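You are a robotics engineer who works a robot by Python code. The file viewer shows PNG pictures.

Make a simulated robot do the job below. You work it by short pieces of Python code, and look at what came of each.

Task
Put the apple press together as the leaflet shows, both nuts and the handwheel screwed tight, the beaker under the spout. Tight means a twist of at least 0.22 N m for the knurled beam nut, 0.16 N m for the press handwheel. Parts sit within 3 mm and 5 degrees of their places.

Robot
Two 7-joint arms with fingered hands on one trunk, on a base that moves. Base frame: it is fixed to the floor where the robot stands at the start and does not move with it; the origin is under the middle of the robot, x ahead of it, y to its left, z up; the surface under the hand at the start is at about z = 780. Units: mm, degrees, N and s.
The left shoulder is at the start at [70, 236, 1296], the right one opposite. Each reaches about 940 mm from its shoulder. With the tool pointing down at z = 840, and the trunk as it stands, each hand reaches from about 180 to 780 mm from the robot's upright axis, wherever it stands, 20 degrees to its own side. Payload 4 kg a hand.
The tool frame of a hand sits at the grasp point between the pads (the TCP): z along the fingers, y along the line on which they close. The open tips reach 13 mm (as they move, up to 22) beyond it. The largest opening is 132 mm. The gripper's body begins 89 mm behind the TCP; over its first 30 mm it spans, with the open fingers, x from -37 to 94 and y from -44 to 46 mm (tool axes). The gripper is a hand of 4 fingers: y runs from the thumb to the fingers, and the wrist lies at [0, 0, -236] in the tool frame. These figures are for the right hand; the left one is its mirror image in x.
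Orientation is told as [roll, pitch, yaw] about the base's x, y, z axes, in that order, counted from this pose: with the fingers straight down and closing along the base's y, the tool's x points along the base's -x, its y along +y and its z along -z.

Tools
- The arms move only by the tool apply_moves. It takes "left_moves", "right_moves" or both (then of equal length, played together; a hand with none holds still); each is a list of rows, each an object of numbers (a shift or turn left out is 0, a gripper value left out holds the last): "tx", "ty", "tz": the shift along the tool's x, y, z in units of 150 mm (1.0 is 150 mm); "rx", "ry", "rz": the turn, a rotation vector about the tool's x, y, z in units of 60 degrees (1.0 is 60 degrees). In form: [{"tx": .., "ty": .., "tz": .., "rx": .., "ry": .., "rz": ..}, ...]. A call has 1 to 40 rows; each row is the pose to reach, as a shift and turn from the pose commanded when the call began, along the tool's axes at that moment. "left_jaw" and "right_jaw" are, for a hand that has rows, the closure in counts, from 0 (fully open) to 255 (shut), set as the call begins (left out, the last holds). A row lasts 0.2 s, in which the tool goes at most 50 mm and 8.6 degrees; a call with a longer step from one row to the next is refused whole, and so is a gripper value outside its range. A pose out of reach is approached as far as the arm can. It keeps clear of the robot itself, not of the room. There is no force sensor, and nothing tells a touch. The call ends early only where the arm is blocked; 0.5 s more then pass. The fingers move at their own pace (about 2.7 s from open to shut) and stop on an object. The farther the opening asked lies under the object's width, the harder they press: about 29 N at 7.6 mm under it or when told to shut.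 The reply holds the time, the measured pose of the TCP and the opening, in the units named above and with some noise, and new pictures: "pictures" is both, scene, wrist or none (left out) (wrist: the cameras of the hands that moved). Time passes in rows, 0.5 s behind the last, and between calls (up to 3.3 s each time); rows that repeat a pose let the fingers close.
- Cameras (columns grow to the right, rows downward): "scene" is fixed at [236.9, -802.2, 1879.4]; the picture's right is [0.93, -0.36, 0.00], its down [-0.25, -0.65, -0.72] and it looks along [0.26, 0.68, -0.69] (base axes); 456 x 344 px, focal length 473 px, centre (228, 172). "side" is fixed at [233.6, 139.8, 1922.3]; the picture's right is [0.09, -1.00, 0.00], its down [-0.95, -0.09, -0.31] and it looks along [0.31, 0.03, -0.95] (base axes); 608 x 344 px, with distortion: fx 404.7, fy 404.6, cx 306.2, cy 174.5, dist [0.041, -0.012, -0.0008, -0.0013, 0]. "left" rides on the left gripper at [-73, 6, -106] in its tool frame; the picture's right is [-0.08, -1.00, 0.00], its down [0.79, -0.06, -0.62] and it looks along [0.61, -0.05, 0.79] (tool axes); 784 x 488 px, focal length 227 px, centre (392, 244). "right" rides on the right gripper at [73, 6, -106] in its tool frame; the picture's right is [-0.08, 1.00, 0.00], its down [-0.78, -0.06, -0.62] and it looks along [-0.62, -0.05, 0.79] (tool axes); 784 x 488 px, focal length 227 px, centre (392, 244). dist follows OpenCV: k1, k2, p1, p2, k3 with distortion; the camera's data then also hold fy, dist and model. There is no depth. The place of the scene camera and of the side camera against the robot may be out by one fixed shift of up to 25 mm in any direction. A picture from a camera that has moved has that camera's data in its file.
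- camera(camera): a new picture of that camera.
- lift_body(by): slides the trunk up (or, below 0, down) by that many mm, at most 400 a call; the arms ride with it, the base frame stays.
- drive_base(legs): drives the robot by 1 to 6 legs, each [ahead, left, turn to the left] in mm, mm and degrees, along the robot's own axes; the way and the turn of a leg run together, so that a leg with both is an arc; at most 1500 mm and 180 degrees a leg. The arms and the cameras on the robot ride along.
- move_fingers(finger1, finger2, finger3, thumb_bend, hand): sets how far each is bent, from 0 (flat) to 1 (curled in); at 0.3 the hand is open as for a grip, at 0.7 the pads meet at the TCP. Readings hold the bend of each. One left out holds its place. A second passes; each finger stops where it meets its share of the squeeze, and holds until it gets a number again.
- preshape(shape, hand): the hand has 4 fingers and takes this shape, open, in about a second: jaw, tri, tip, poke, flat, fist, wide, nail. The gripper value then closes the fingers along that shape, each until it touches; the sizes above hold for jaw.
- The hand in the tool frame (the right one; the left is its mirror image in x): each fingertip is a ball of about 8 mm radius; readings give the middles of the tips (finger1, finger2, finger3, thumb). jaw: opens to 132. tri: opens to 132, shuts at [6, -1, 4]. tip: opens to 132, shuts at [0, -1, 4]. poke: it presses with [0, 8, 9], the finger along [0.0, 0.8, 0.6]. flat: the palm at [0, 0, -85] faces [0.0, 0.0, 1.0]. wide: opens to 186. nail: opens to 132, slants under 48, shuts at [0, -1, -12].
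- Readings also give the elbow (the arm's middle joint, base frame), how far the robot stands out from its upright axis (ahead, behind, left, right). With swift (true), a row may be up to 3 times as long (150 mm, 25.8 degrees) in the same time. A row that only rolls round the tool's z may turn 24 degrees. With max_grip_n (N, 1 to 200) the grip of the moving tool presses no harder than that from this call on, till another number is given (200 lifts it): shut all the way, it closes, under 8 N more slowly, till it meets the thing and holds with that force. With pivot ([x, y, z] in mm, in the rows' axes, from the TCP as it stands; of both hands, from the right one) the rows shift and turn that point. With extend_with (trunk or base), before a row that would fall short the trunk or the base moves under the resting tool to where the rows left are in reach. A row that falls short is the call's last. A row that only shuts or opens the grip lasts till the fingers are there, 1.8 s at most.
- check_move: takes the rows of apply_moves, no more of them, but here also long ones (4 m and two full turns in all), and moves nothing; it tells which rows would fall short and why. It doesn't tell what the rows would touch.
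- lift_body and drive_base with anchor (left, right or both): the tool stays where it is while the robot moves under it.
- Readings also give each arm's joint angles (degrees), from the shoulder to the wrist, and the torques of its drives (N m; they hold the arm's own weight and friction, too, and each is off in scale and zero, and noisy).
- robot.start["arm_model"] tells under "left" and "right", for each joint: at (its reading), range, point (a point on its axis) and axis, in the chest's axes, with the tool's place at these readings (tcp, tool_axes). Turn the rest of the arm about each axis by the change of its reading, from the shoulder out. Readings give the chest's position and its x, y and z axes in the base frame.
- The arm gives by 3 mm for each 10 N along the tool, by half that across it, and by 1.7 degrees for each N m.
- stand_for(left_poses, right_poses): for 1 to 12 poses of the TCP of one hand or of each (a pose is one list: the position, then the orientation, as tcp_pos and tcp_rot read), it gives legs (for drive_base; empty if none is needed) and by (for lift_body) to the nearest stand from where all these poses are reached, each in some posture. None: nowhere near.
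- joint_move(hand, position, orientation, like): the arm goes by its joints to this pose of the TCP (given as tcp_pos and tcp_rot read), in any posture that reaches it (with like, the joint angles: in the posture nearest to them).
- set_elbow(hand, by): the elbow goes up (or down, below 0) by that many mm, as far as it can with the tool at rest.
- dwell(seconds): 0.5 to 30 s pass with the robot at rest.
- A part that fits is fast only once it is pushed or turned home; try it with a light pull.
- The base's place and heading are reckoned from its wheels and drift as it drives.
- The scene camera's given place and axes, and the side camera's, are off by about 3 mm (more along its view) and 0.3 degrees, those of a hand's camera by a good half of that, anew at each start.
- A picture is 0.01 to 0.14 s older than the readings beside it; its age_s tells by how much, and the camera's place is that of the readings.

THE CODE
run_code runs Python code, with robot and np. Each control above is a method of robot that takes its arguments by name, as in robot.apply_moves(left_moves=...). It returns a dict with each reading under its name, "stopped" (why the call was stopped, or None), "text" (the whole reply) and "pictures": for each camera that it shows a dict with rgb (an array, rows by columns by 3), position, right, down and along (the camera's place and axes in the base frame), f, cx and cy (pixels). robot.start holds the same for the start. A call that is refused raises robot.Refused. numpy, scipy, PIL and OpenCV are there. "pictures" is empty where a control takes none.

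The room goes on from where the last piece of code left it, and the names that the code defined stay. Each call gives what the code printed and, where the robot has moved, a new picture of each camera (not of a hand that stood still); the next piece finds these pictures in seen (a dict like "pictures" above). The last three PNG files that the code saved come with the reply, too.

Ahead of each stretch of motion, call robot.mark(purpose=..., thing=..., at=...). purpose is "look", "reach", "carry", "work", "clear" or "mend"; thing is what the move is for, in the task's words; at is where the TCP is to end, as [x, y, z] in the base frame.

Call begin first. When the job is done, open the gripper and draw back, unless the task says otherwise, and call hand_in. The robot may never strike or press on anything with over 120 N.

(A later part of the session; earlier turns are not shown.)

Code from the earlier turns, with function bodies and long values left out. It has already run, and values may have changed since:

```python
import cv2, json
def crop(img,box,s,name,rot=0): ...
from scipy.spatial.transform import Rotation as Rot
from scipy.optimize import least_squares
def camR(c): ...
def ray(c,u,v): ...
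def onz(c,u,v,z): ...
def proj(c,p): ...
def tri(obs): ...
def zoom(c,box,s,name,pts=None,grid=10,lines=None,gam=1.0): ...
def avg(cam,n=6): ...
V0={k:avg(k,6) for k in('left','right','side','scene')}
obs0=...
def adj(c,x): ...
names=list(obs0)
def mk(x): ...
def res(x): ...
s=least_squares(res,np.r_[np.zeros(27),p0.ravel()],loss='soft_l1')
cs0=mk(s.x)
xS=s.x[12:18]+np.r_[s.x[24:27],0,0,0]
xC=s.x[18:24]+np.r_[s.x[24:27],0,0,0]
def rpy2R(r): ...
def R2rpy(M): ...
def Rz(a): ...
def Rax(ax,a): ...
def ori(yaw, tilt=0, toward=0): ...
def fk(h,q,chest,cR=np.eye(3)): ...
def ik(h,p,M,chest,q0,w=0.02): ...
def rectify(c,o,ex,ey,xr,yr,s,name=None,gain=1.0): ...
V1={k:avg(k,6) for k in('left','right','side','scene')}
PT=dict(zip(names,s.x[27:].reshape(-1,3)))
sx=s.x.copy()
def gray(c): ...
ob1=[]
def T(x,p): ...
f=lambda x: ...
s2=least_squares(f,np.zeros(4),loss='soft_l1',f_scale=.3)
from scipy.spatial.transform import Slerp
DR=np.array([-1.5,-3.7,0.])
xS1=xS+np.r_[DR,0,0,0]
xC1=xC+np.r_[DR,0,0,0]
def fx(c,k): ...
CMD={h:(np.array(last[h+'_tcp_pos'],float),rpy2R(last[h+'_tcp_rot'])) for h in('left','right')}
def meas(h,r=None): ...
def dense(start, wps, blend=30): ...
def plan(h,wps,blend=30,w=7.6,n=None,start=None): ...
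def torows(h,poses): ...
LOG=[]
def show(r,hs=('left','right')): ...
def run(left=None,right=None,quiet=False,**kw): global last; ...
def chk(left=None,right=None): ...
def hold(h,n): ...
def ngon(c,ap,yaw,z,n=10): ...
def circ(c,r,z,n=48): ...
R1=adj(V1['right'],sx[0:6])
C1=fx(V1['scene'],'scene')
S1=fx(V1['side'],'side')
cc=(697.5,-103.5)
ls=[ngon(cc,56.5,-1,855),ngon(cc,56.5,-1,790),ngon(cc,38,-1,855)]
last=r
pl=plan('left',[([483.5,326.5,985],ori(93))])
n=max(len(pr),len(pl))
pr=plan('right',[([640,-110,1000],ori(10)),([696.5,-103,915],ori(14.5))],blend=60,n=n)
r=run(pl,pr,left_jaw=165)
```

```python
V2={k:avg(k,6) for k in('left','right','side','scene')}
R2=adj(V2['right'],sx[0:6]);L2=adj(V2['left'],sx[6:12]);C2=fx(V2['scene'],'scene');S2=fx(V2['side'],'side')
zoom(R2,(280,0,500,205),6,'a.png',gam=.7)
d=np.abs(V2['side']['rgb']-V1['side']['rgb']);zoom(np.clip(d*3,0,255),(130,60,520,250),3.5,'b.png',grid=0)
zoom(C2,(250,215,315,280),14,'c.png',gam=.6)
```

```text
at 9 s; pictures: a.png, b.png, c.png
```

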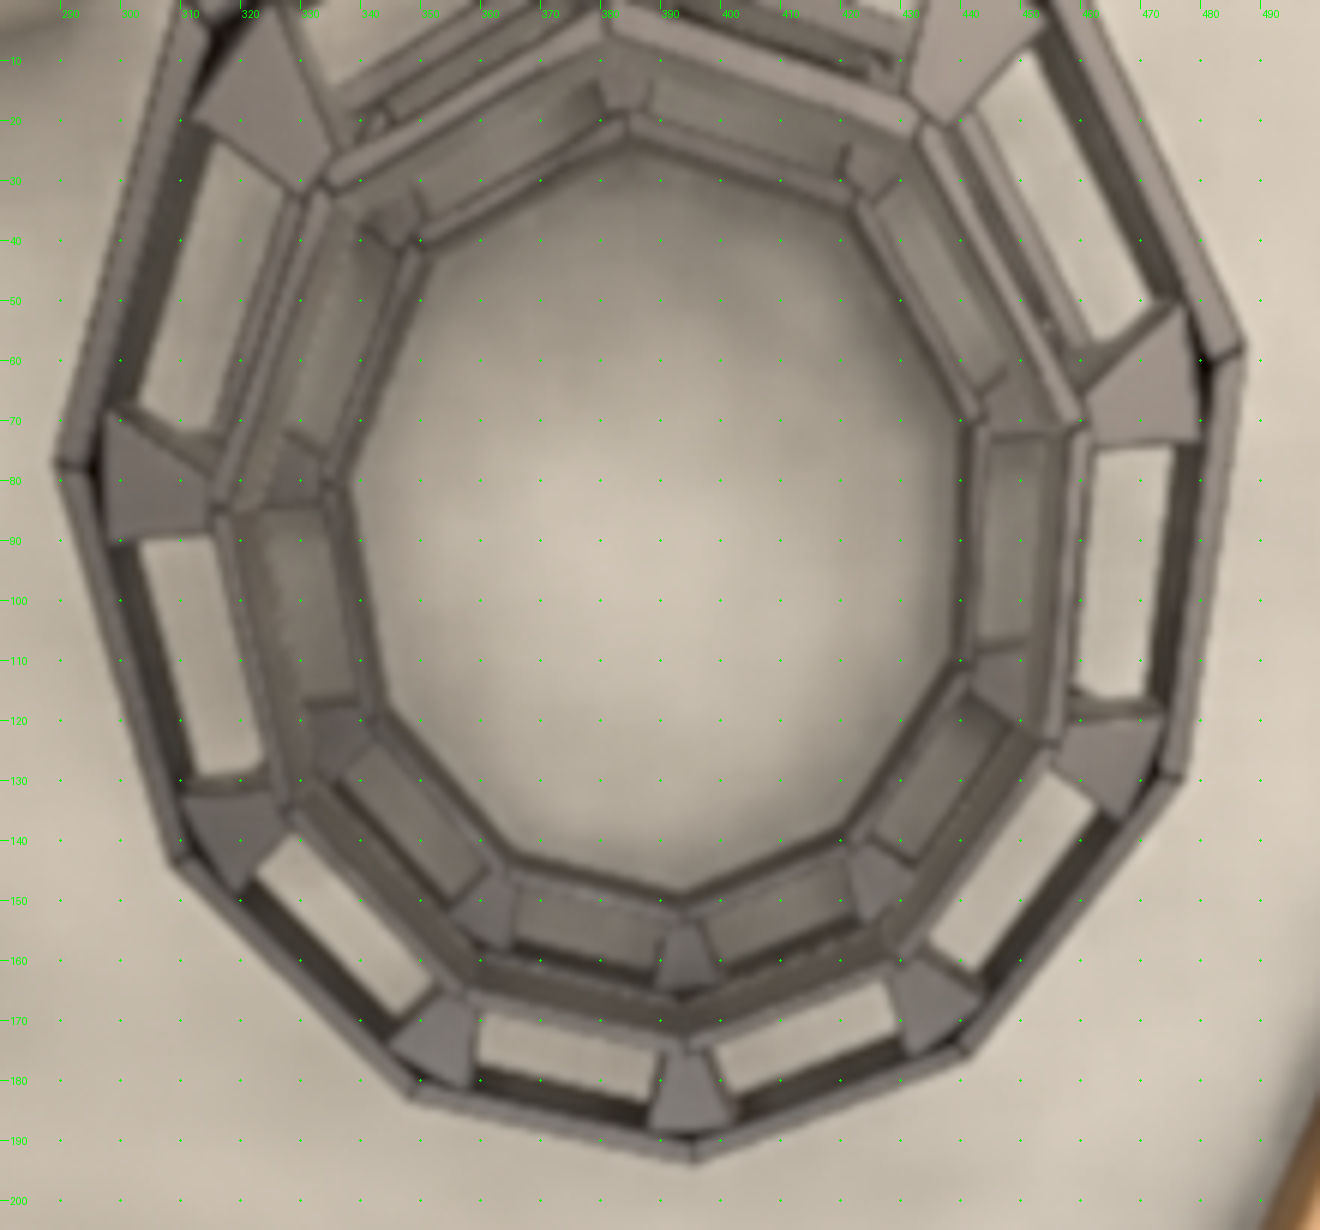

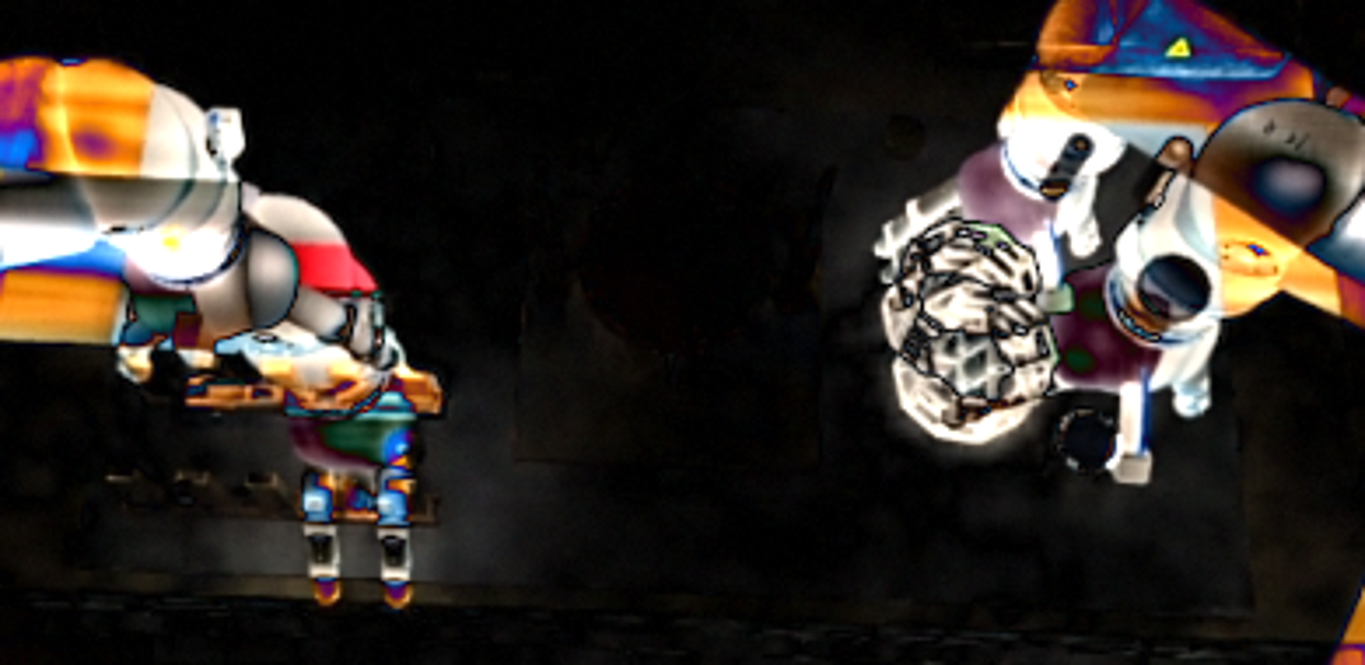

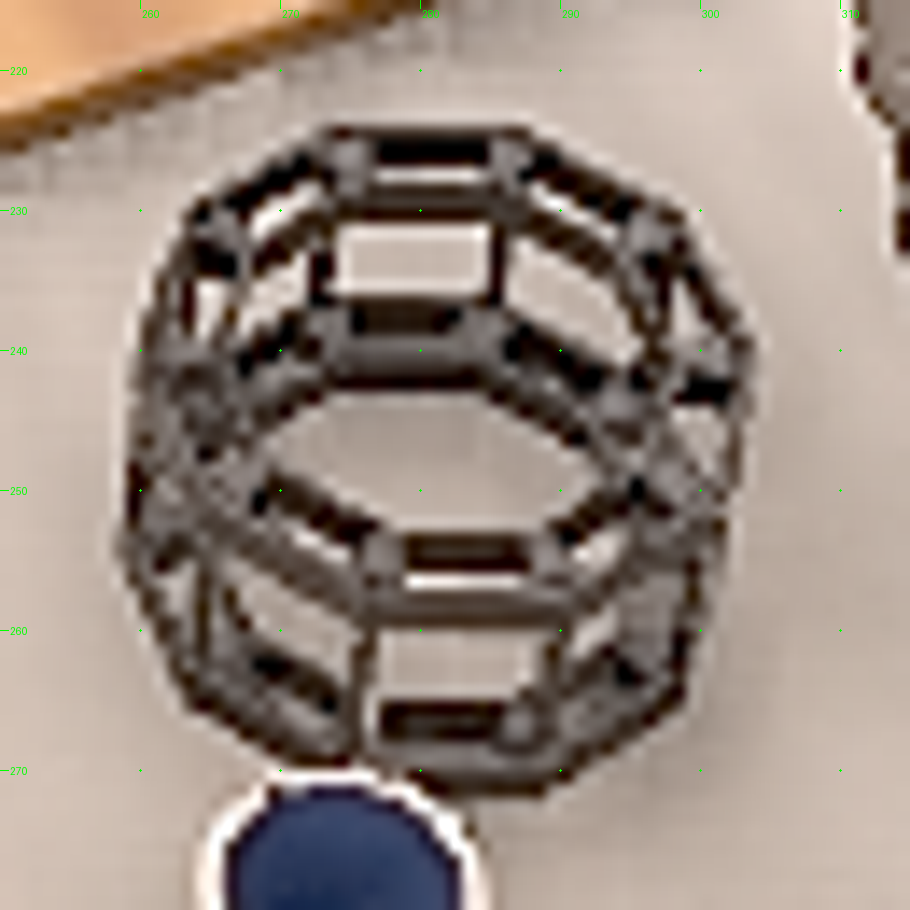

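```python
ov=[(289,77.5),(308.5,143.5),(348,183),(395.5,194),(442,176.5),(477.5,130),(487.5,58)]
cv_=[(273.3,224.2),(287,224.2),(298.3,230.2),(304,240),(263.7,230)]
def near(P,uv):
    d=P-uv;return d[np.argmin((d**2).sum(1))]
def f(x):
    G=ngon(x[:2],x[3],x[2],x[4])[:-1]
    return np.concatenate([near(proj(R2,G),np.array(u)) for u in ov]+[near(proj(C2,G),np.array(u))*.7 for u in cv_])
s3=least_squares(f,[648,-115,-3,57,852]);print(s3.x,s3.fun)
cg=s3.x
def loc(p,c,yaw):
    d=np.array(p[:2])-c[:2];a=np.degrees(np.arctan2(d[1],d[0]));k=np.round((a-yaw)/36)*36+yaw
    return (Rz(-k)@np.r_[d,0])[:2]
for nm,uv in dict(wedge_out=[(297.5,68.5),(298,91),(309.5,133),(319.5,149),(344,173.5),(358.5,181.5),(388,188),(403,187),(432,176),(444,166),(466.5,137),(474,119),(479.5,73.5),(477,50),(312,19.5)],wedge_in=[(315.5,80),(315,89),(328.5,33),(460.5,66),(461.5,75),(437,20.5)],inner=[(319,85),(330.5,134),(360,165),(394.5,172.5),(428,158.5),(453.5,123),(457,70.5),(432,23),(382,6),(336,31.5)]).items():
    print(nm,np.array([loc(onz(R2,u,v,cg[4]),cg,cg[2]) for u,v in uv]).T)
rectify(R2,np.r_[cg[:2],cg[4]],[1,0,0],[0,1,0],(-65,65),(-65,65),8,'a.png',1.5)
zoom(R2,(590,110,784,320),6,'b.png')
```

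```text
[ 645.24 -113.07   -3.41   57.9   854.27] [ 0.32 -0.4  -0.04  0.43  0.34  0.19 -0.   -0.18 -0.43 -0.11 -0.13  0.01  0.02 -0.31  0.65 -0.5   0.51 -0.44  0.8  -0.27  0.77  0.12 -0.01 -0.27]
wedge_out [[ 54.98  55.01  55.07  54.72  54.73  54.68  54.5   54.78  54.85  54.41  54.73  54.71  54.51  54.93  54.7 ]
 [ 12.26 -11.71  12.01 -11.69  11.46 -11.36  11.91 -11.23  12.21 -11.71  11.75 -11.99  11.86 -11.9  -11.95]]
wedge_in [[ 44.13  44.32  45.3   44.32  44.03  44.47]
 [ 11.98 -11.9  -11.57 -12.13  11.96  12.6 ]]
inner [[ 41.48  41.25  41.83  41.56  41.21  41.58  41.71  41.92  41.8   42.41]
 [ 13.23 -13.02 -12.15 -13.05  13.19 -13.33 -12.63  13.52  13.43  13.19]]
at 9 s; pictures: a.png, b.png
```

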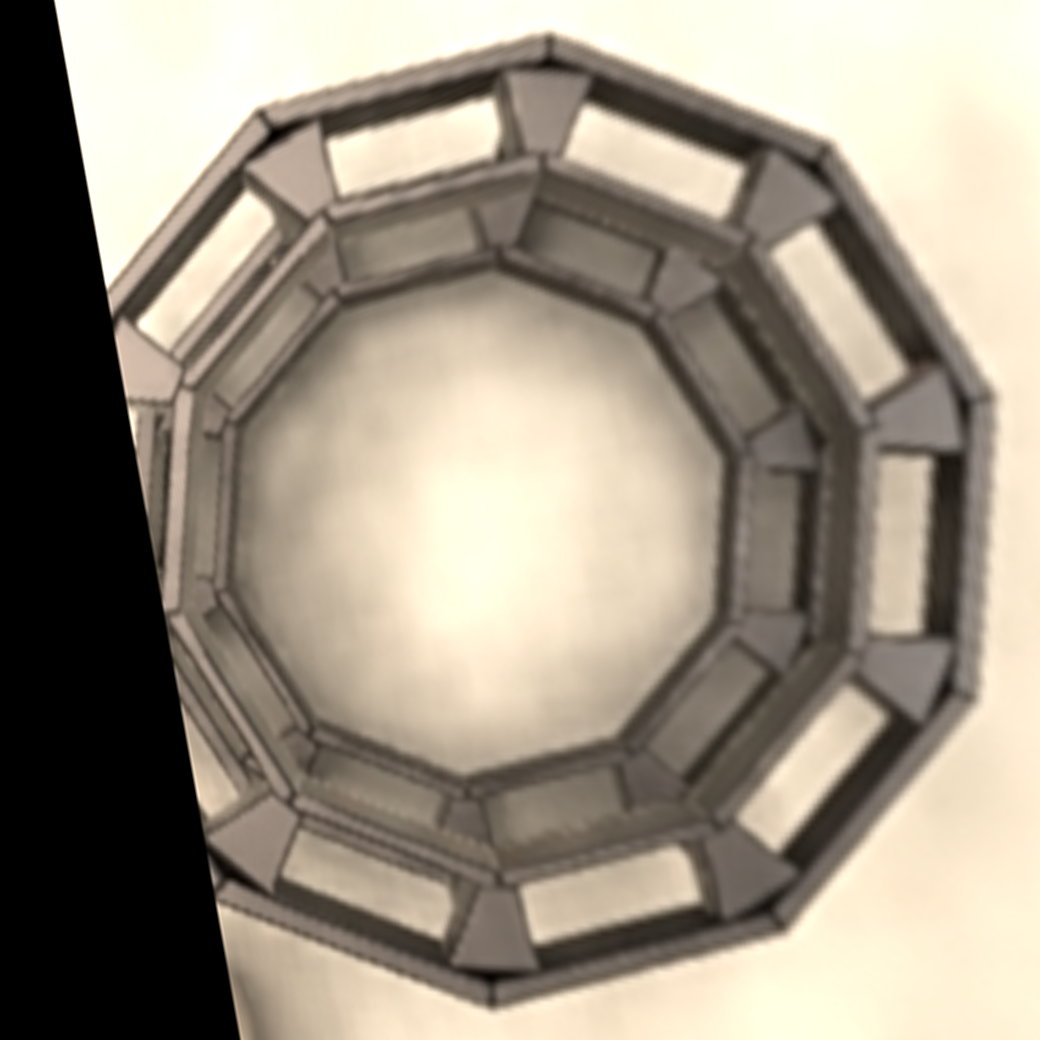

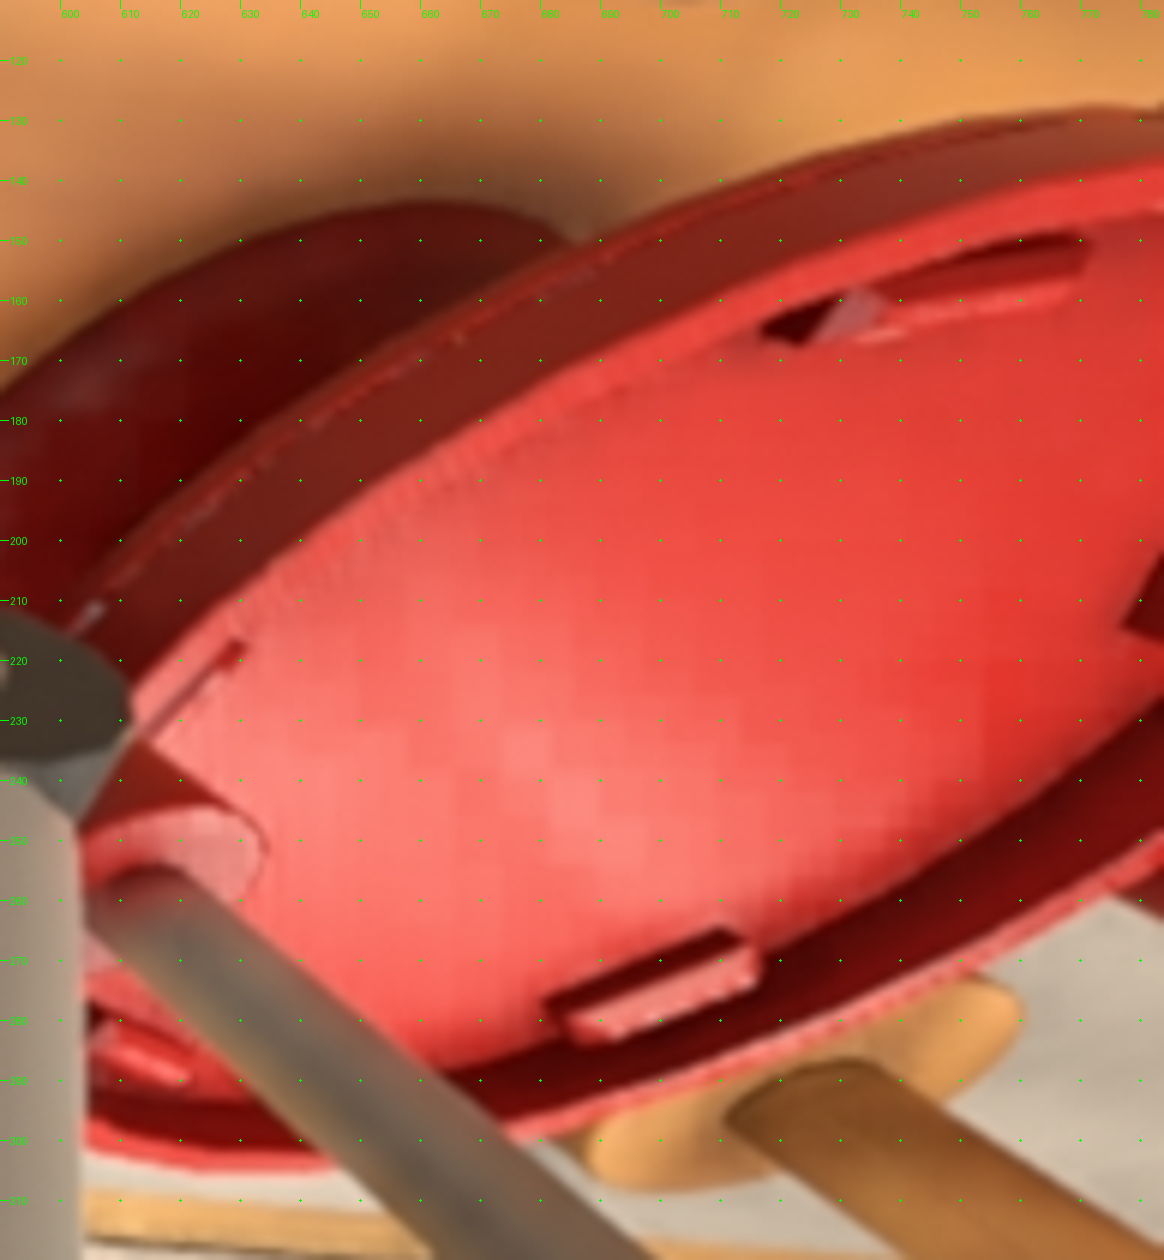

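```python
robot.mark(purpose="reach",thing="the basket cage",at=[645.5,-113.6,853.5])
pr=plan('right',[([645.5,-113.8,900],ori(14.6),30),([645.5,-113.8,853.5],ori(14.6),14)],blend=18)
r=run(None,pr)
V3={k:avg(k,4) for k in('right',)}
R3=adj(V3['right'],sx[0:6])
zoom(R3,(220,50,600,330),3.5,'a.png',lines=[ngon(cg[:2],cg[3],cg[2],cg[4])],grid=20)
```

```text
t 10.7 stopped None
right [ 643.  -113.7  853.9] [0.0, 0.4, 14.6] err [-2.5  0.1  0.4] [-0.1   0.39  0.  ] w 131.9 [0.3, 0.3, 0.3, 0.3]
   q [96.3, 33.4, -124.4, 89.5, -59.2, 5.5, 41.5] tq [17.73, -0.7, 7.39, 0.24, 0.23, 0.06, 0.26]
at 11 s; pictures: scene, right, side, a.png
```

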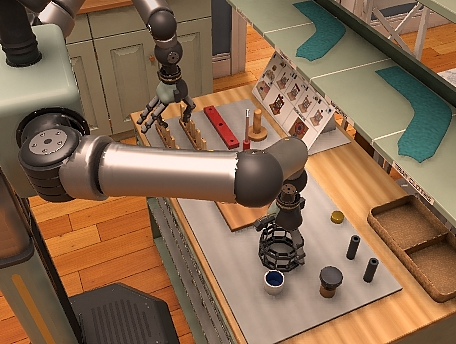

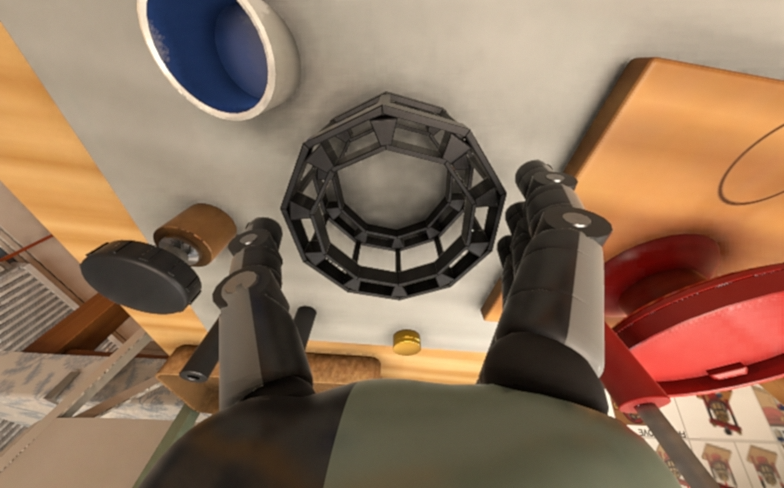

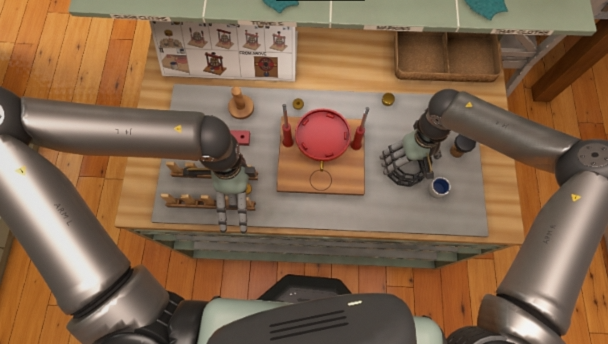

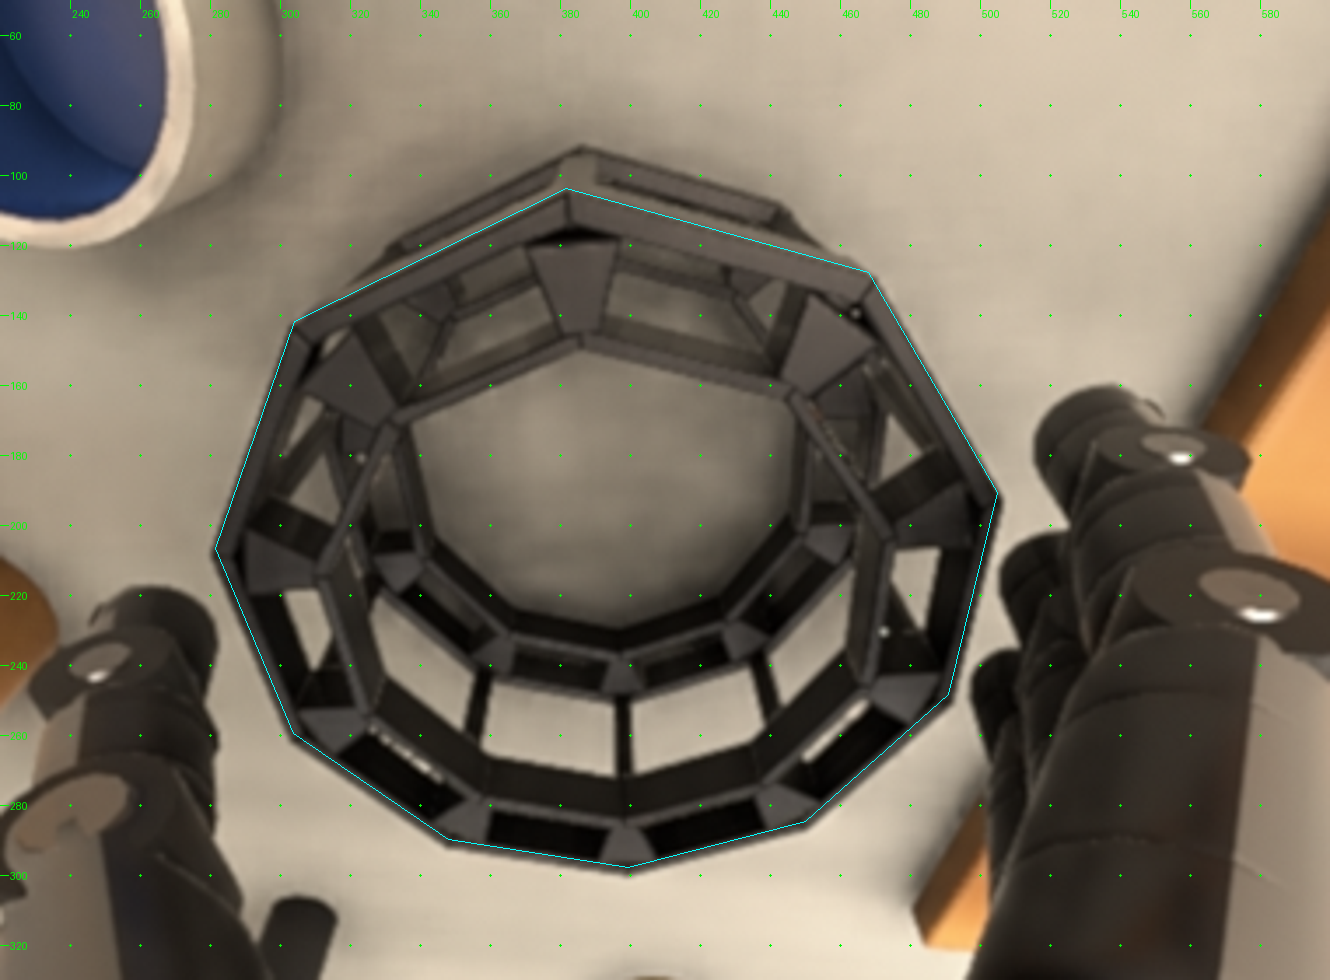

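```python
r=run(None,[(CMD['right'][0]+[1.8,0.3,0],CMD['right'][1])]*3,right_jaw=255,max_grip_n=18)
print(r['right_fingertips'])
L1=adj(V1['left'],sx[6:12])
pc=np.array([686.6,134.1])
ls=[circ(pc,72,885),circ(pc,68,885),ngon(pc,58.5,93,875,5)]
zoom(L1,(570,0,784,120),6,'a.png',lines=ls)
zoom(R2,(590,110,784,320),5,'b.png',lines=ls)
zoom(C2,(225,140,300,215),12,'c.png',lines=ls)
```

```text
t 11.8 stopped None
right [ 645.4 -113.4  853.9] [0.0, 0.3, 14.6] err [-1.9  0.1  0.4] [-0.08  0.29 -0.  ] w 113.9 [0.36, 0.36, 0.37, 0.35]
   q [96.1, 33.1, -124.3, 88.9, -59.2, 5.7, 41.4] tq [17.94, -1.24, 6.89, 0.19, 0.1, -0.03, 0.2]
[[22.9, 63.0, 5.2], [0.4, 63.7, 4.7], [-23.4, 62.1, 6.2], [0.3, -66.9, 3.5]]
at 12 s; pictures: scene, right, side, a.png, b.png, c.png
```

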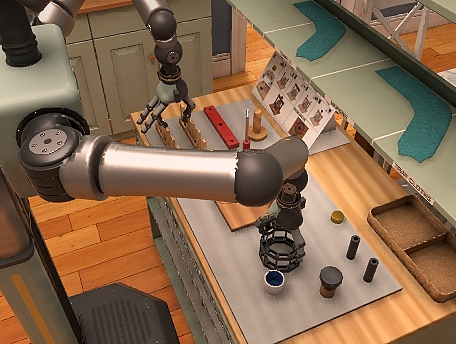

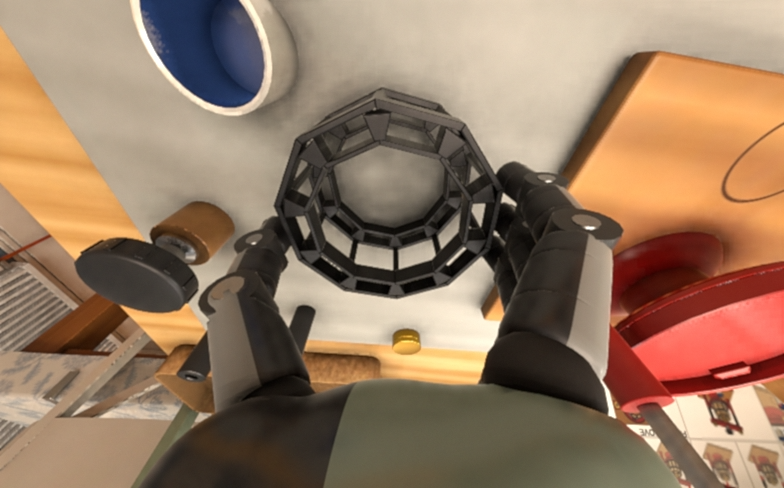

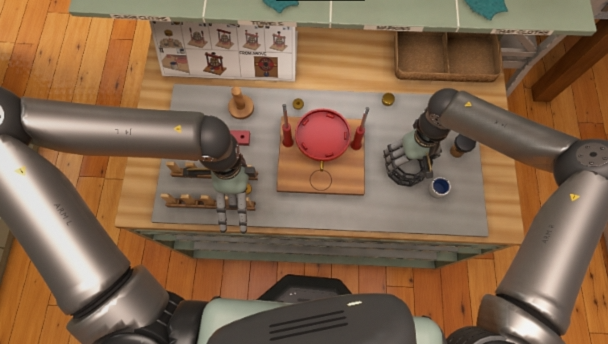

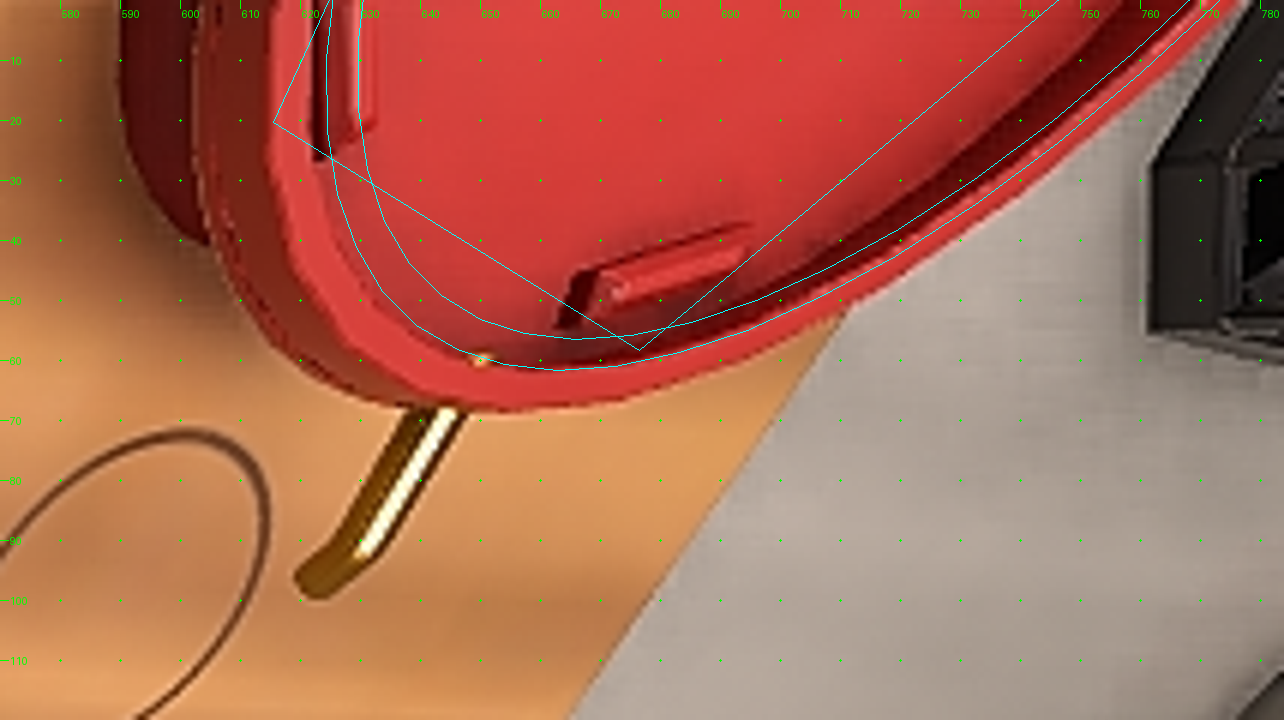

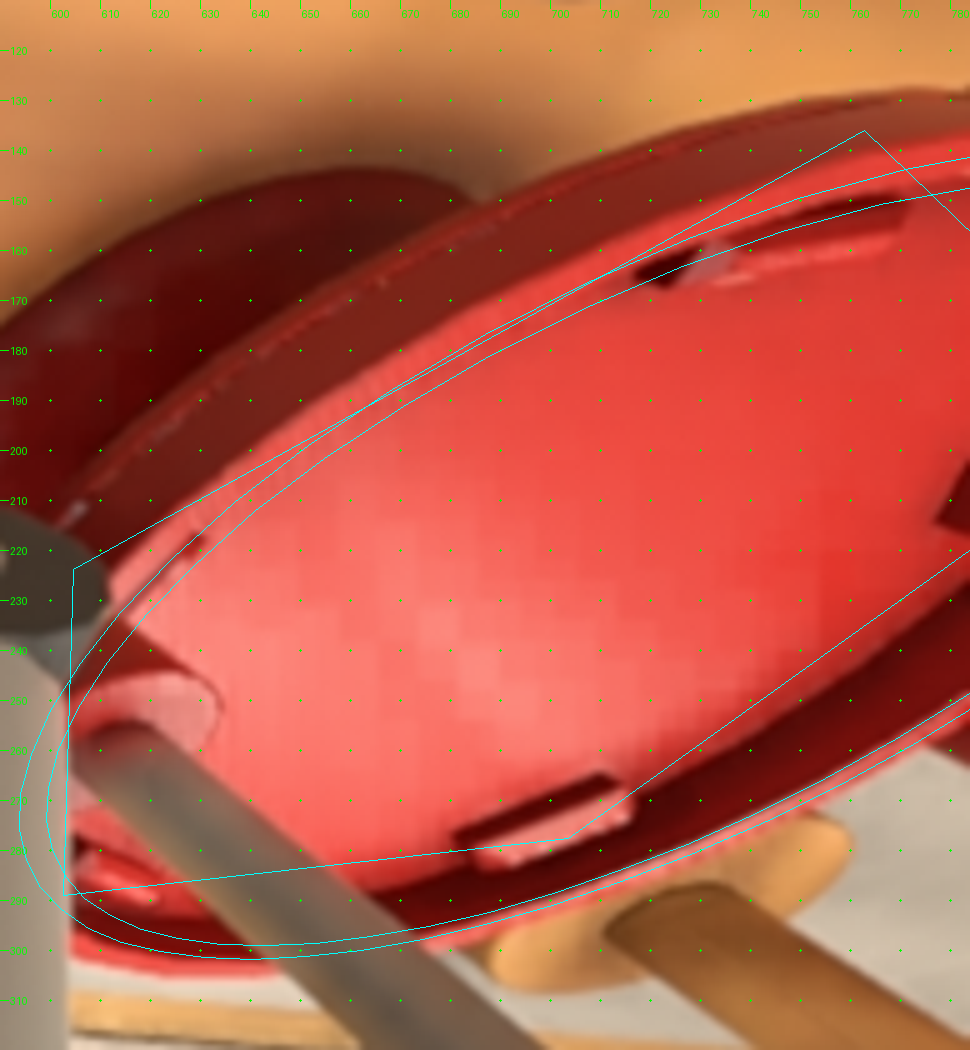

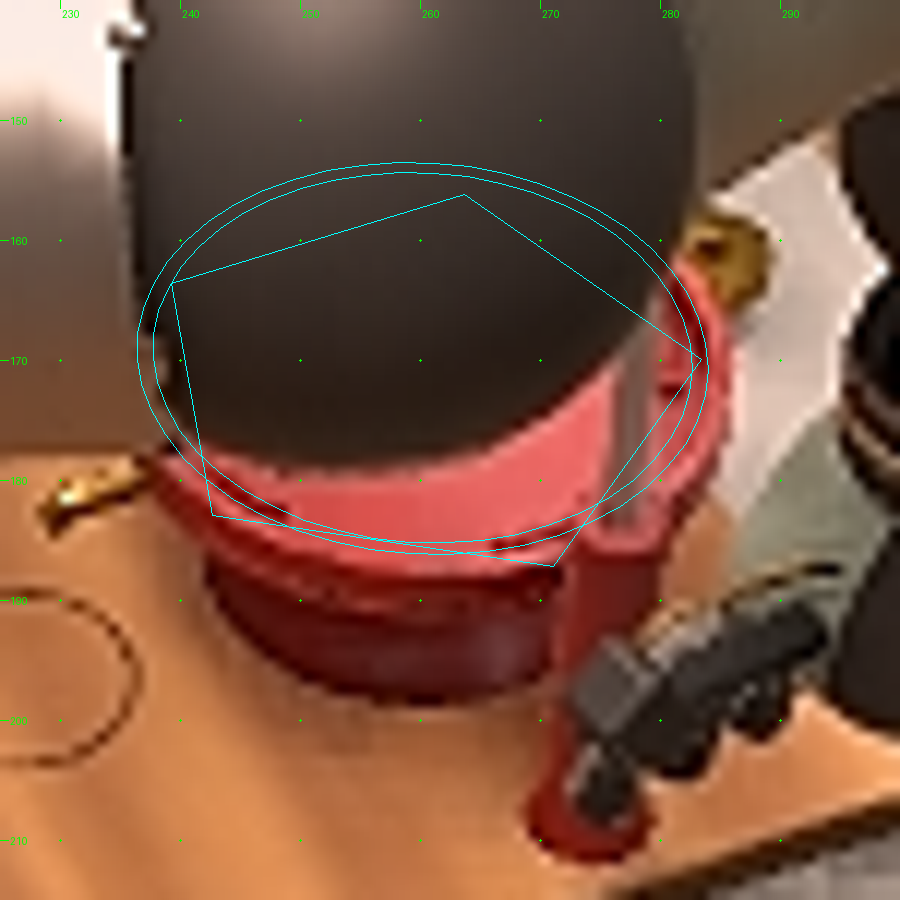

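```python
def circres(c,uvs,ctr,r,z):
    P=proj(c,circ(ctr,r,z,360));out=[]
    for u in uvs:
        d=P-np.array(u);i=np.argmin((d[:-1]**2).sum(1));t=P[i+1]-P[i];t/=np.linalg.norm(t);out.append(d[i][0]*t[1]-d[i][1]*t[0])
    return np.array(out)
o=[(L1,[(615,10),(615,25),(622,46),(631,59),(643,66.5),(660,68),(680,64),(700,56.5),(720,45),(750,24.5),(775,2)]),
(R2,[(613,224),(650,192),(685,170),(720,156),(755,143),(783,136.5),(620,305),(650,304),(680,299.5),(720,285),(750,270),(783,252)]),
(S2,[(295.5,133),(322,108.5),(350.5,134)]),(C2,[(286.2,171),(260,188.2)])]
s4=least_squares(lambda x:np.concatenate([circres(c,u,x[:2],x[2],x[3]) for c,u in o]),[686,134,77,885],diff_step=1e-4);print(s4.x,s4.fun)
for z in(868,872,876):
    print(z,[ (Rz(-57)@(onz(R2,u,v,z)-np.r_[s4.x[:2],z]))[:2] for u,v in[(680.5,277),(709.5,264.3)]],[ (Rz(-201)@(onz(L1,u,v,z)-np.r_[s4.x[:2],z]))[:2] for u,v in[(667,45.5),(694,37)]])
pr=plan('right',[([647,-113.5,960],ori(14.6),35),([655,-95,1135],ori(20)),([687.5,134,1135],ori(39)),([687.5,134,985],ori(39),30)],blend=50)
chk(None,pr);print(len(pr))
```

```text
[687.82 135.44  77.35 883.17] [ 0.64  0.92 -0.28  0.83  1.89  1.3   0.66  0.77  0.25  1.11  1.04  0.02  0.5   0.64 -2.11 -2.05 -2.66  1.15  0.11  0.91 -0.81 -2.45 -2.16 -0.83 -0.33  0.14
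  0.3   0.67]
868 [array([ 68.17, -10.71]), array([66.57, 10.68])] [array([60.74, -6.78]), array([60.92, 16.61])]
872 [array([ 60.07, -12.62]), array([58.51,  8.22])] [array([ 59.9 , -10.33]), array([60.08, 12.76])]
876 [array([ 51.97, -14.53]), array([50.45,  5.75])] [array([ 59.06, -13.88]), array([59.24,  8.91])]
every row is in reach
right fingertips at the last pose, as now bent (base frame): [[628.0, 169.0, 980.0], [645.0, 184.0, 980.0], [665.0, 197.0, 979.0], [728.0, 82.0, 982.0]]
19
at 12 s; pictures: scene, side
```

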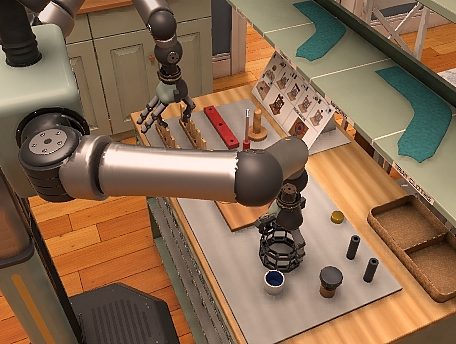

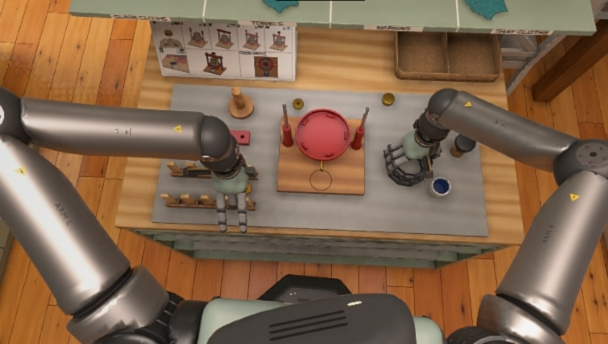

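```python
robot.mark(purpose="carry",thing="the basket cage onto the tray",at=[688,135,936])
pr=plan('right',[([647,-113.5,950],ori(14.6),30),([655,-95,1130],ori(20)),([689.5,134,1130],ori(39)),([689.5,134,962],ori(39),30)],blend=50)
r=run(None,pr)
V4={k:avg(k,4) for k in('right','left')}
R4=adj(V4['right'],sx[0:6]);L4=adj(V4['left'],sx[6:12])
zoom(R4,(220,50,600,330),3.5,'a.png',grid=20)
zoom(L4,(400,180,680,430),4,'b.png',grid=20)
```

```text
t 17.0 stopped None
right [687.2 135.  962.5] [-0.1, -0.1, 38.9] err [-2.3  1.   0.5] [-0.01 -0.14 -0.1 ] w 0.2 [0.75, 0.7, 0.75, 0.72]
   q [105.8, -2.7, -123.8, 69.1, -62.3, 26.4, 34.8] tq [18.67, 2.06, 5.97, -2.01, 0.21, 0.01, 0.22]
at 17 s; pictures: scene, right, side, a.png, b.png
```

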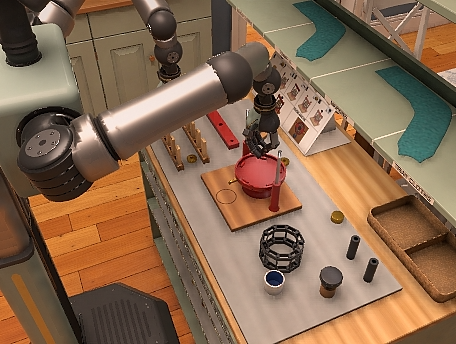

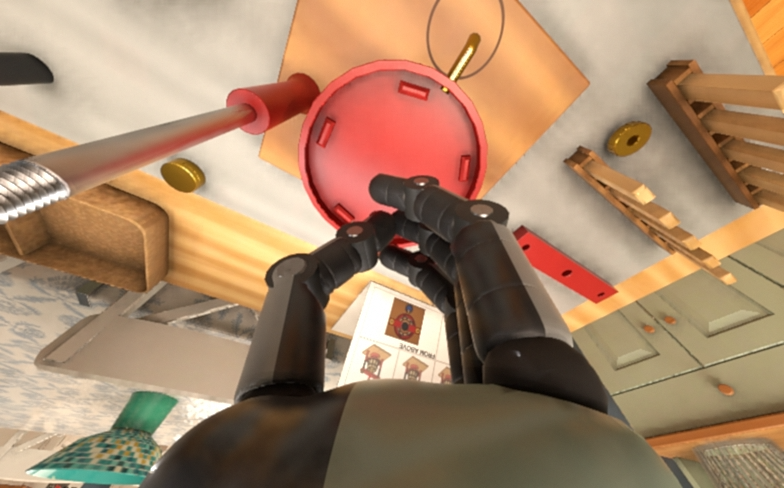

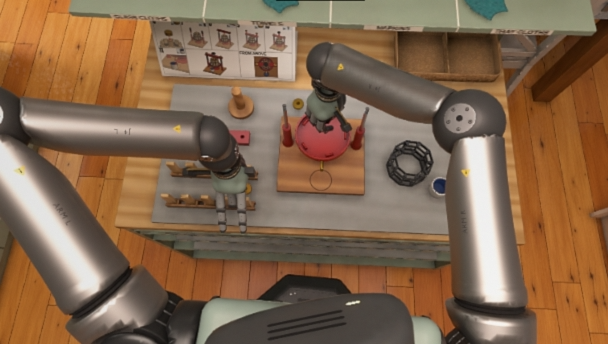

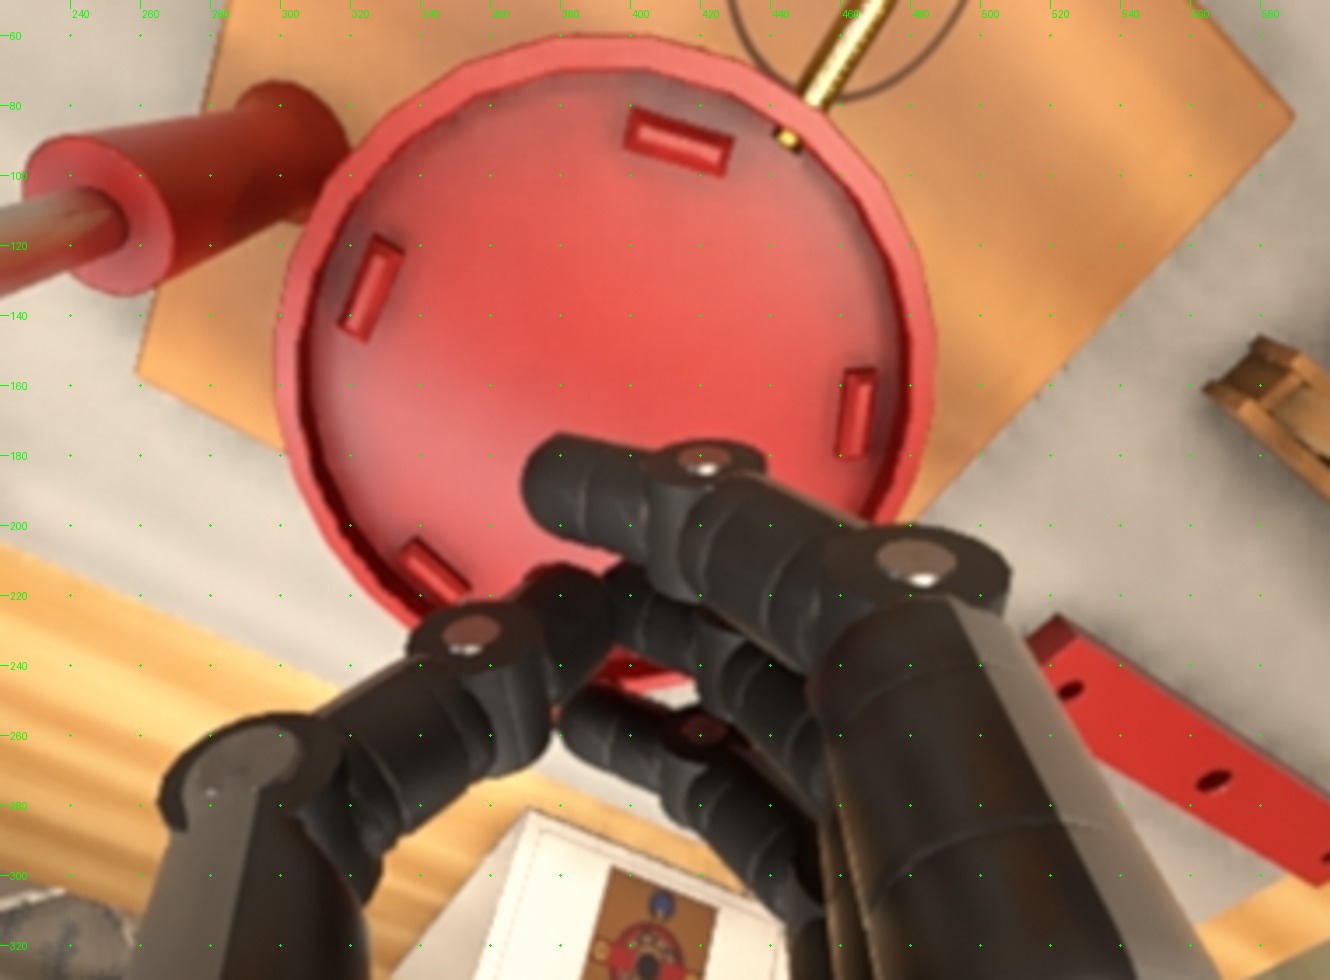

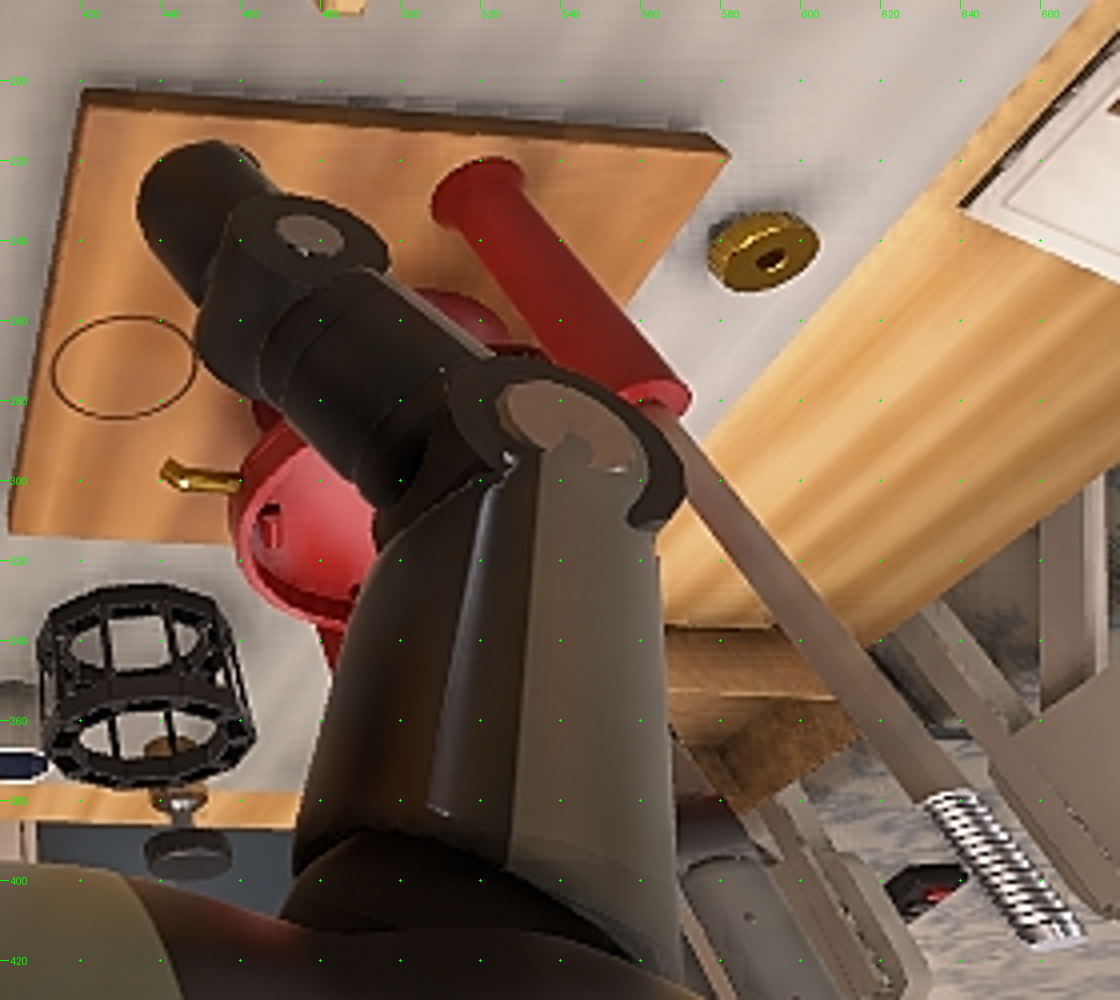

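```python
pR,MR=meas('right')
def totool(c,u,v,x,pose):
    o,d=ray(c,u,v);p,M=pose;o=M.T@(o-p);d=M.T@d;return o+d*(x-o[0])/d[0]
print('thumb',totool(R4,382,226,0,(pR,MR)),totool(R4,354.5,231,10,(pR,MR)),totool(R4,288,268,12,(pR,MR)))
print('f1',totool(R4,383,188,23,(pR,MR)),totool(R4,421,181,33,(pR,MR)),totool(R4,482,211,34,(pR,MR)),last['right_fingertips'])
rim4=[(298,155),(303,122),(318,96),(340,76),(370,62),(397,59.5),(425,66),(470,101),(483,128),(487.5,155),(483,190),(304,190),(318,213)]
o2=o+[(R4,rim4)]
for oo in (o2,):
    s4=least_squares(lambda x:np.concatenate([circres(c,u,x[:2],x[2],x[3]) for c,u in oo]),[686,134,77,885],diff_step=1e-4,loss='soft_l1');print(s4.x,s4.fun[-13:])
s4=least_squares(lambda x:circres(R4,rim4,x[:2],x[2],883),[686,134,77],diff_step=1e-4);print(s4.x,s4.fun)
lug=np.array([onz(R4,u,v,880) for u,v in[(413.7,90.7),(326.3,132.5),(464.5,168),(344,214)]])
print(lug,np.degrees(np.arctan2(lug[:,1]-s4.x[1],lug[:,0]-s4.x[0])),np.linalg.norm(lug[:,:2]-s4.x[:2],axis=1))
print('colR',onz(R4,248,111,917),tri([(R4,248,111),(C2,276.7,183),(S2,360.5,129.8)]))
V4['side']=avg('side');V4['scene']=avg('scene');S4=fx(V4['side'],'side');C4=fx(V4['scene'],'scene')
ls=[ngon(cg[:2],cg[3],cg[2],cg[4]),ngon(cg[:2],cg[3],cg[2],790)]
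zoom(C4,(250,215,315,280),12,'a.png',gam=.6,lines=ls)
zoom(S4,(375,128,445,198),12,'b.png',gam=.6,lines=ls)
zoom(L4,(400,315,480,390),12,'c.png',gam=.6,lines=ls)
```

```text
thumb [ 0.   -5.67  1.86] [ 10.   -17.32 -16.21] [ 12.   -39.9  -42.03]
f1 [23.   -2.78  1.64] [ 33.    14.56 -16.55] [ 34.    30.46 -44.95] [[23.2, -2.7, 2.9], [0.1, 7.7, 6.4], [-22.9, -3.9, 1.5], [0.6, -5.0, 2.8]]
[689.61 136.61  77.66 882.24] [-0.28  0.04 -0.75 -1.23 -0.56 -0.62 -1.3  -0.89 -0.42  0.6   3.2   1.01  0.69]
[690.43 137.45  78.17] [-0.63  0.26 -0.04 -0.14  0.71  0.63 -0.31 -0.8  -0.87 -0.31  1.87  0.15 -0.48]
[[631.29 114.41 880.  ]
 [690.08  75.84 880.  ]
 [649.59 182.45 880.  ]
 [746.76 119.93 880.  ]] [-158.72  -90.33  132.22  -17.27] [63.47 61.6  60.77 59.  ]
colR [693.22  37.14 917.  ] (array([693.1 ,  35.51, 915.61]), [[-1.7, -2.4], [0.0, 0.1], [-0.5, -0.4]])
at 17 s; pictures: a.png, b.png, c.png
```

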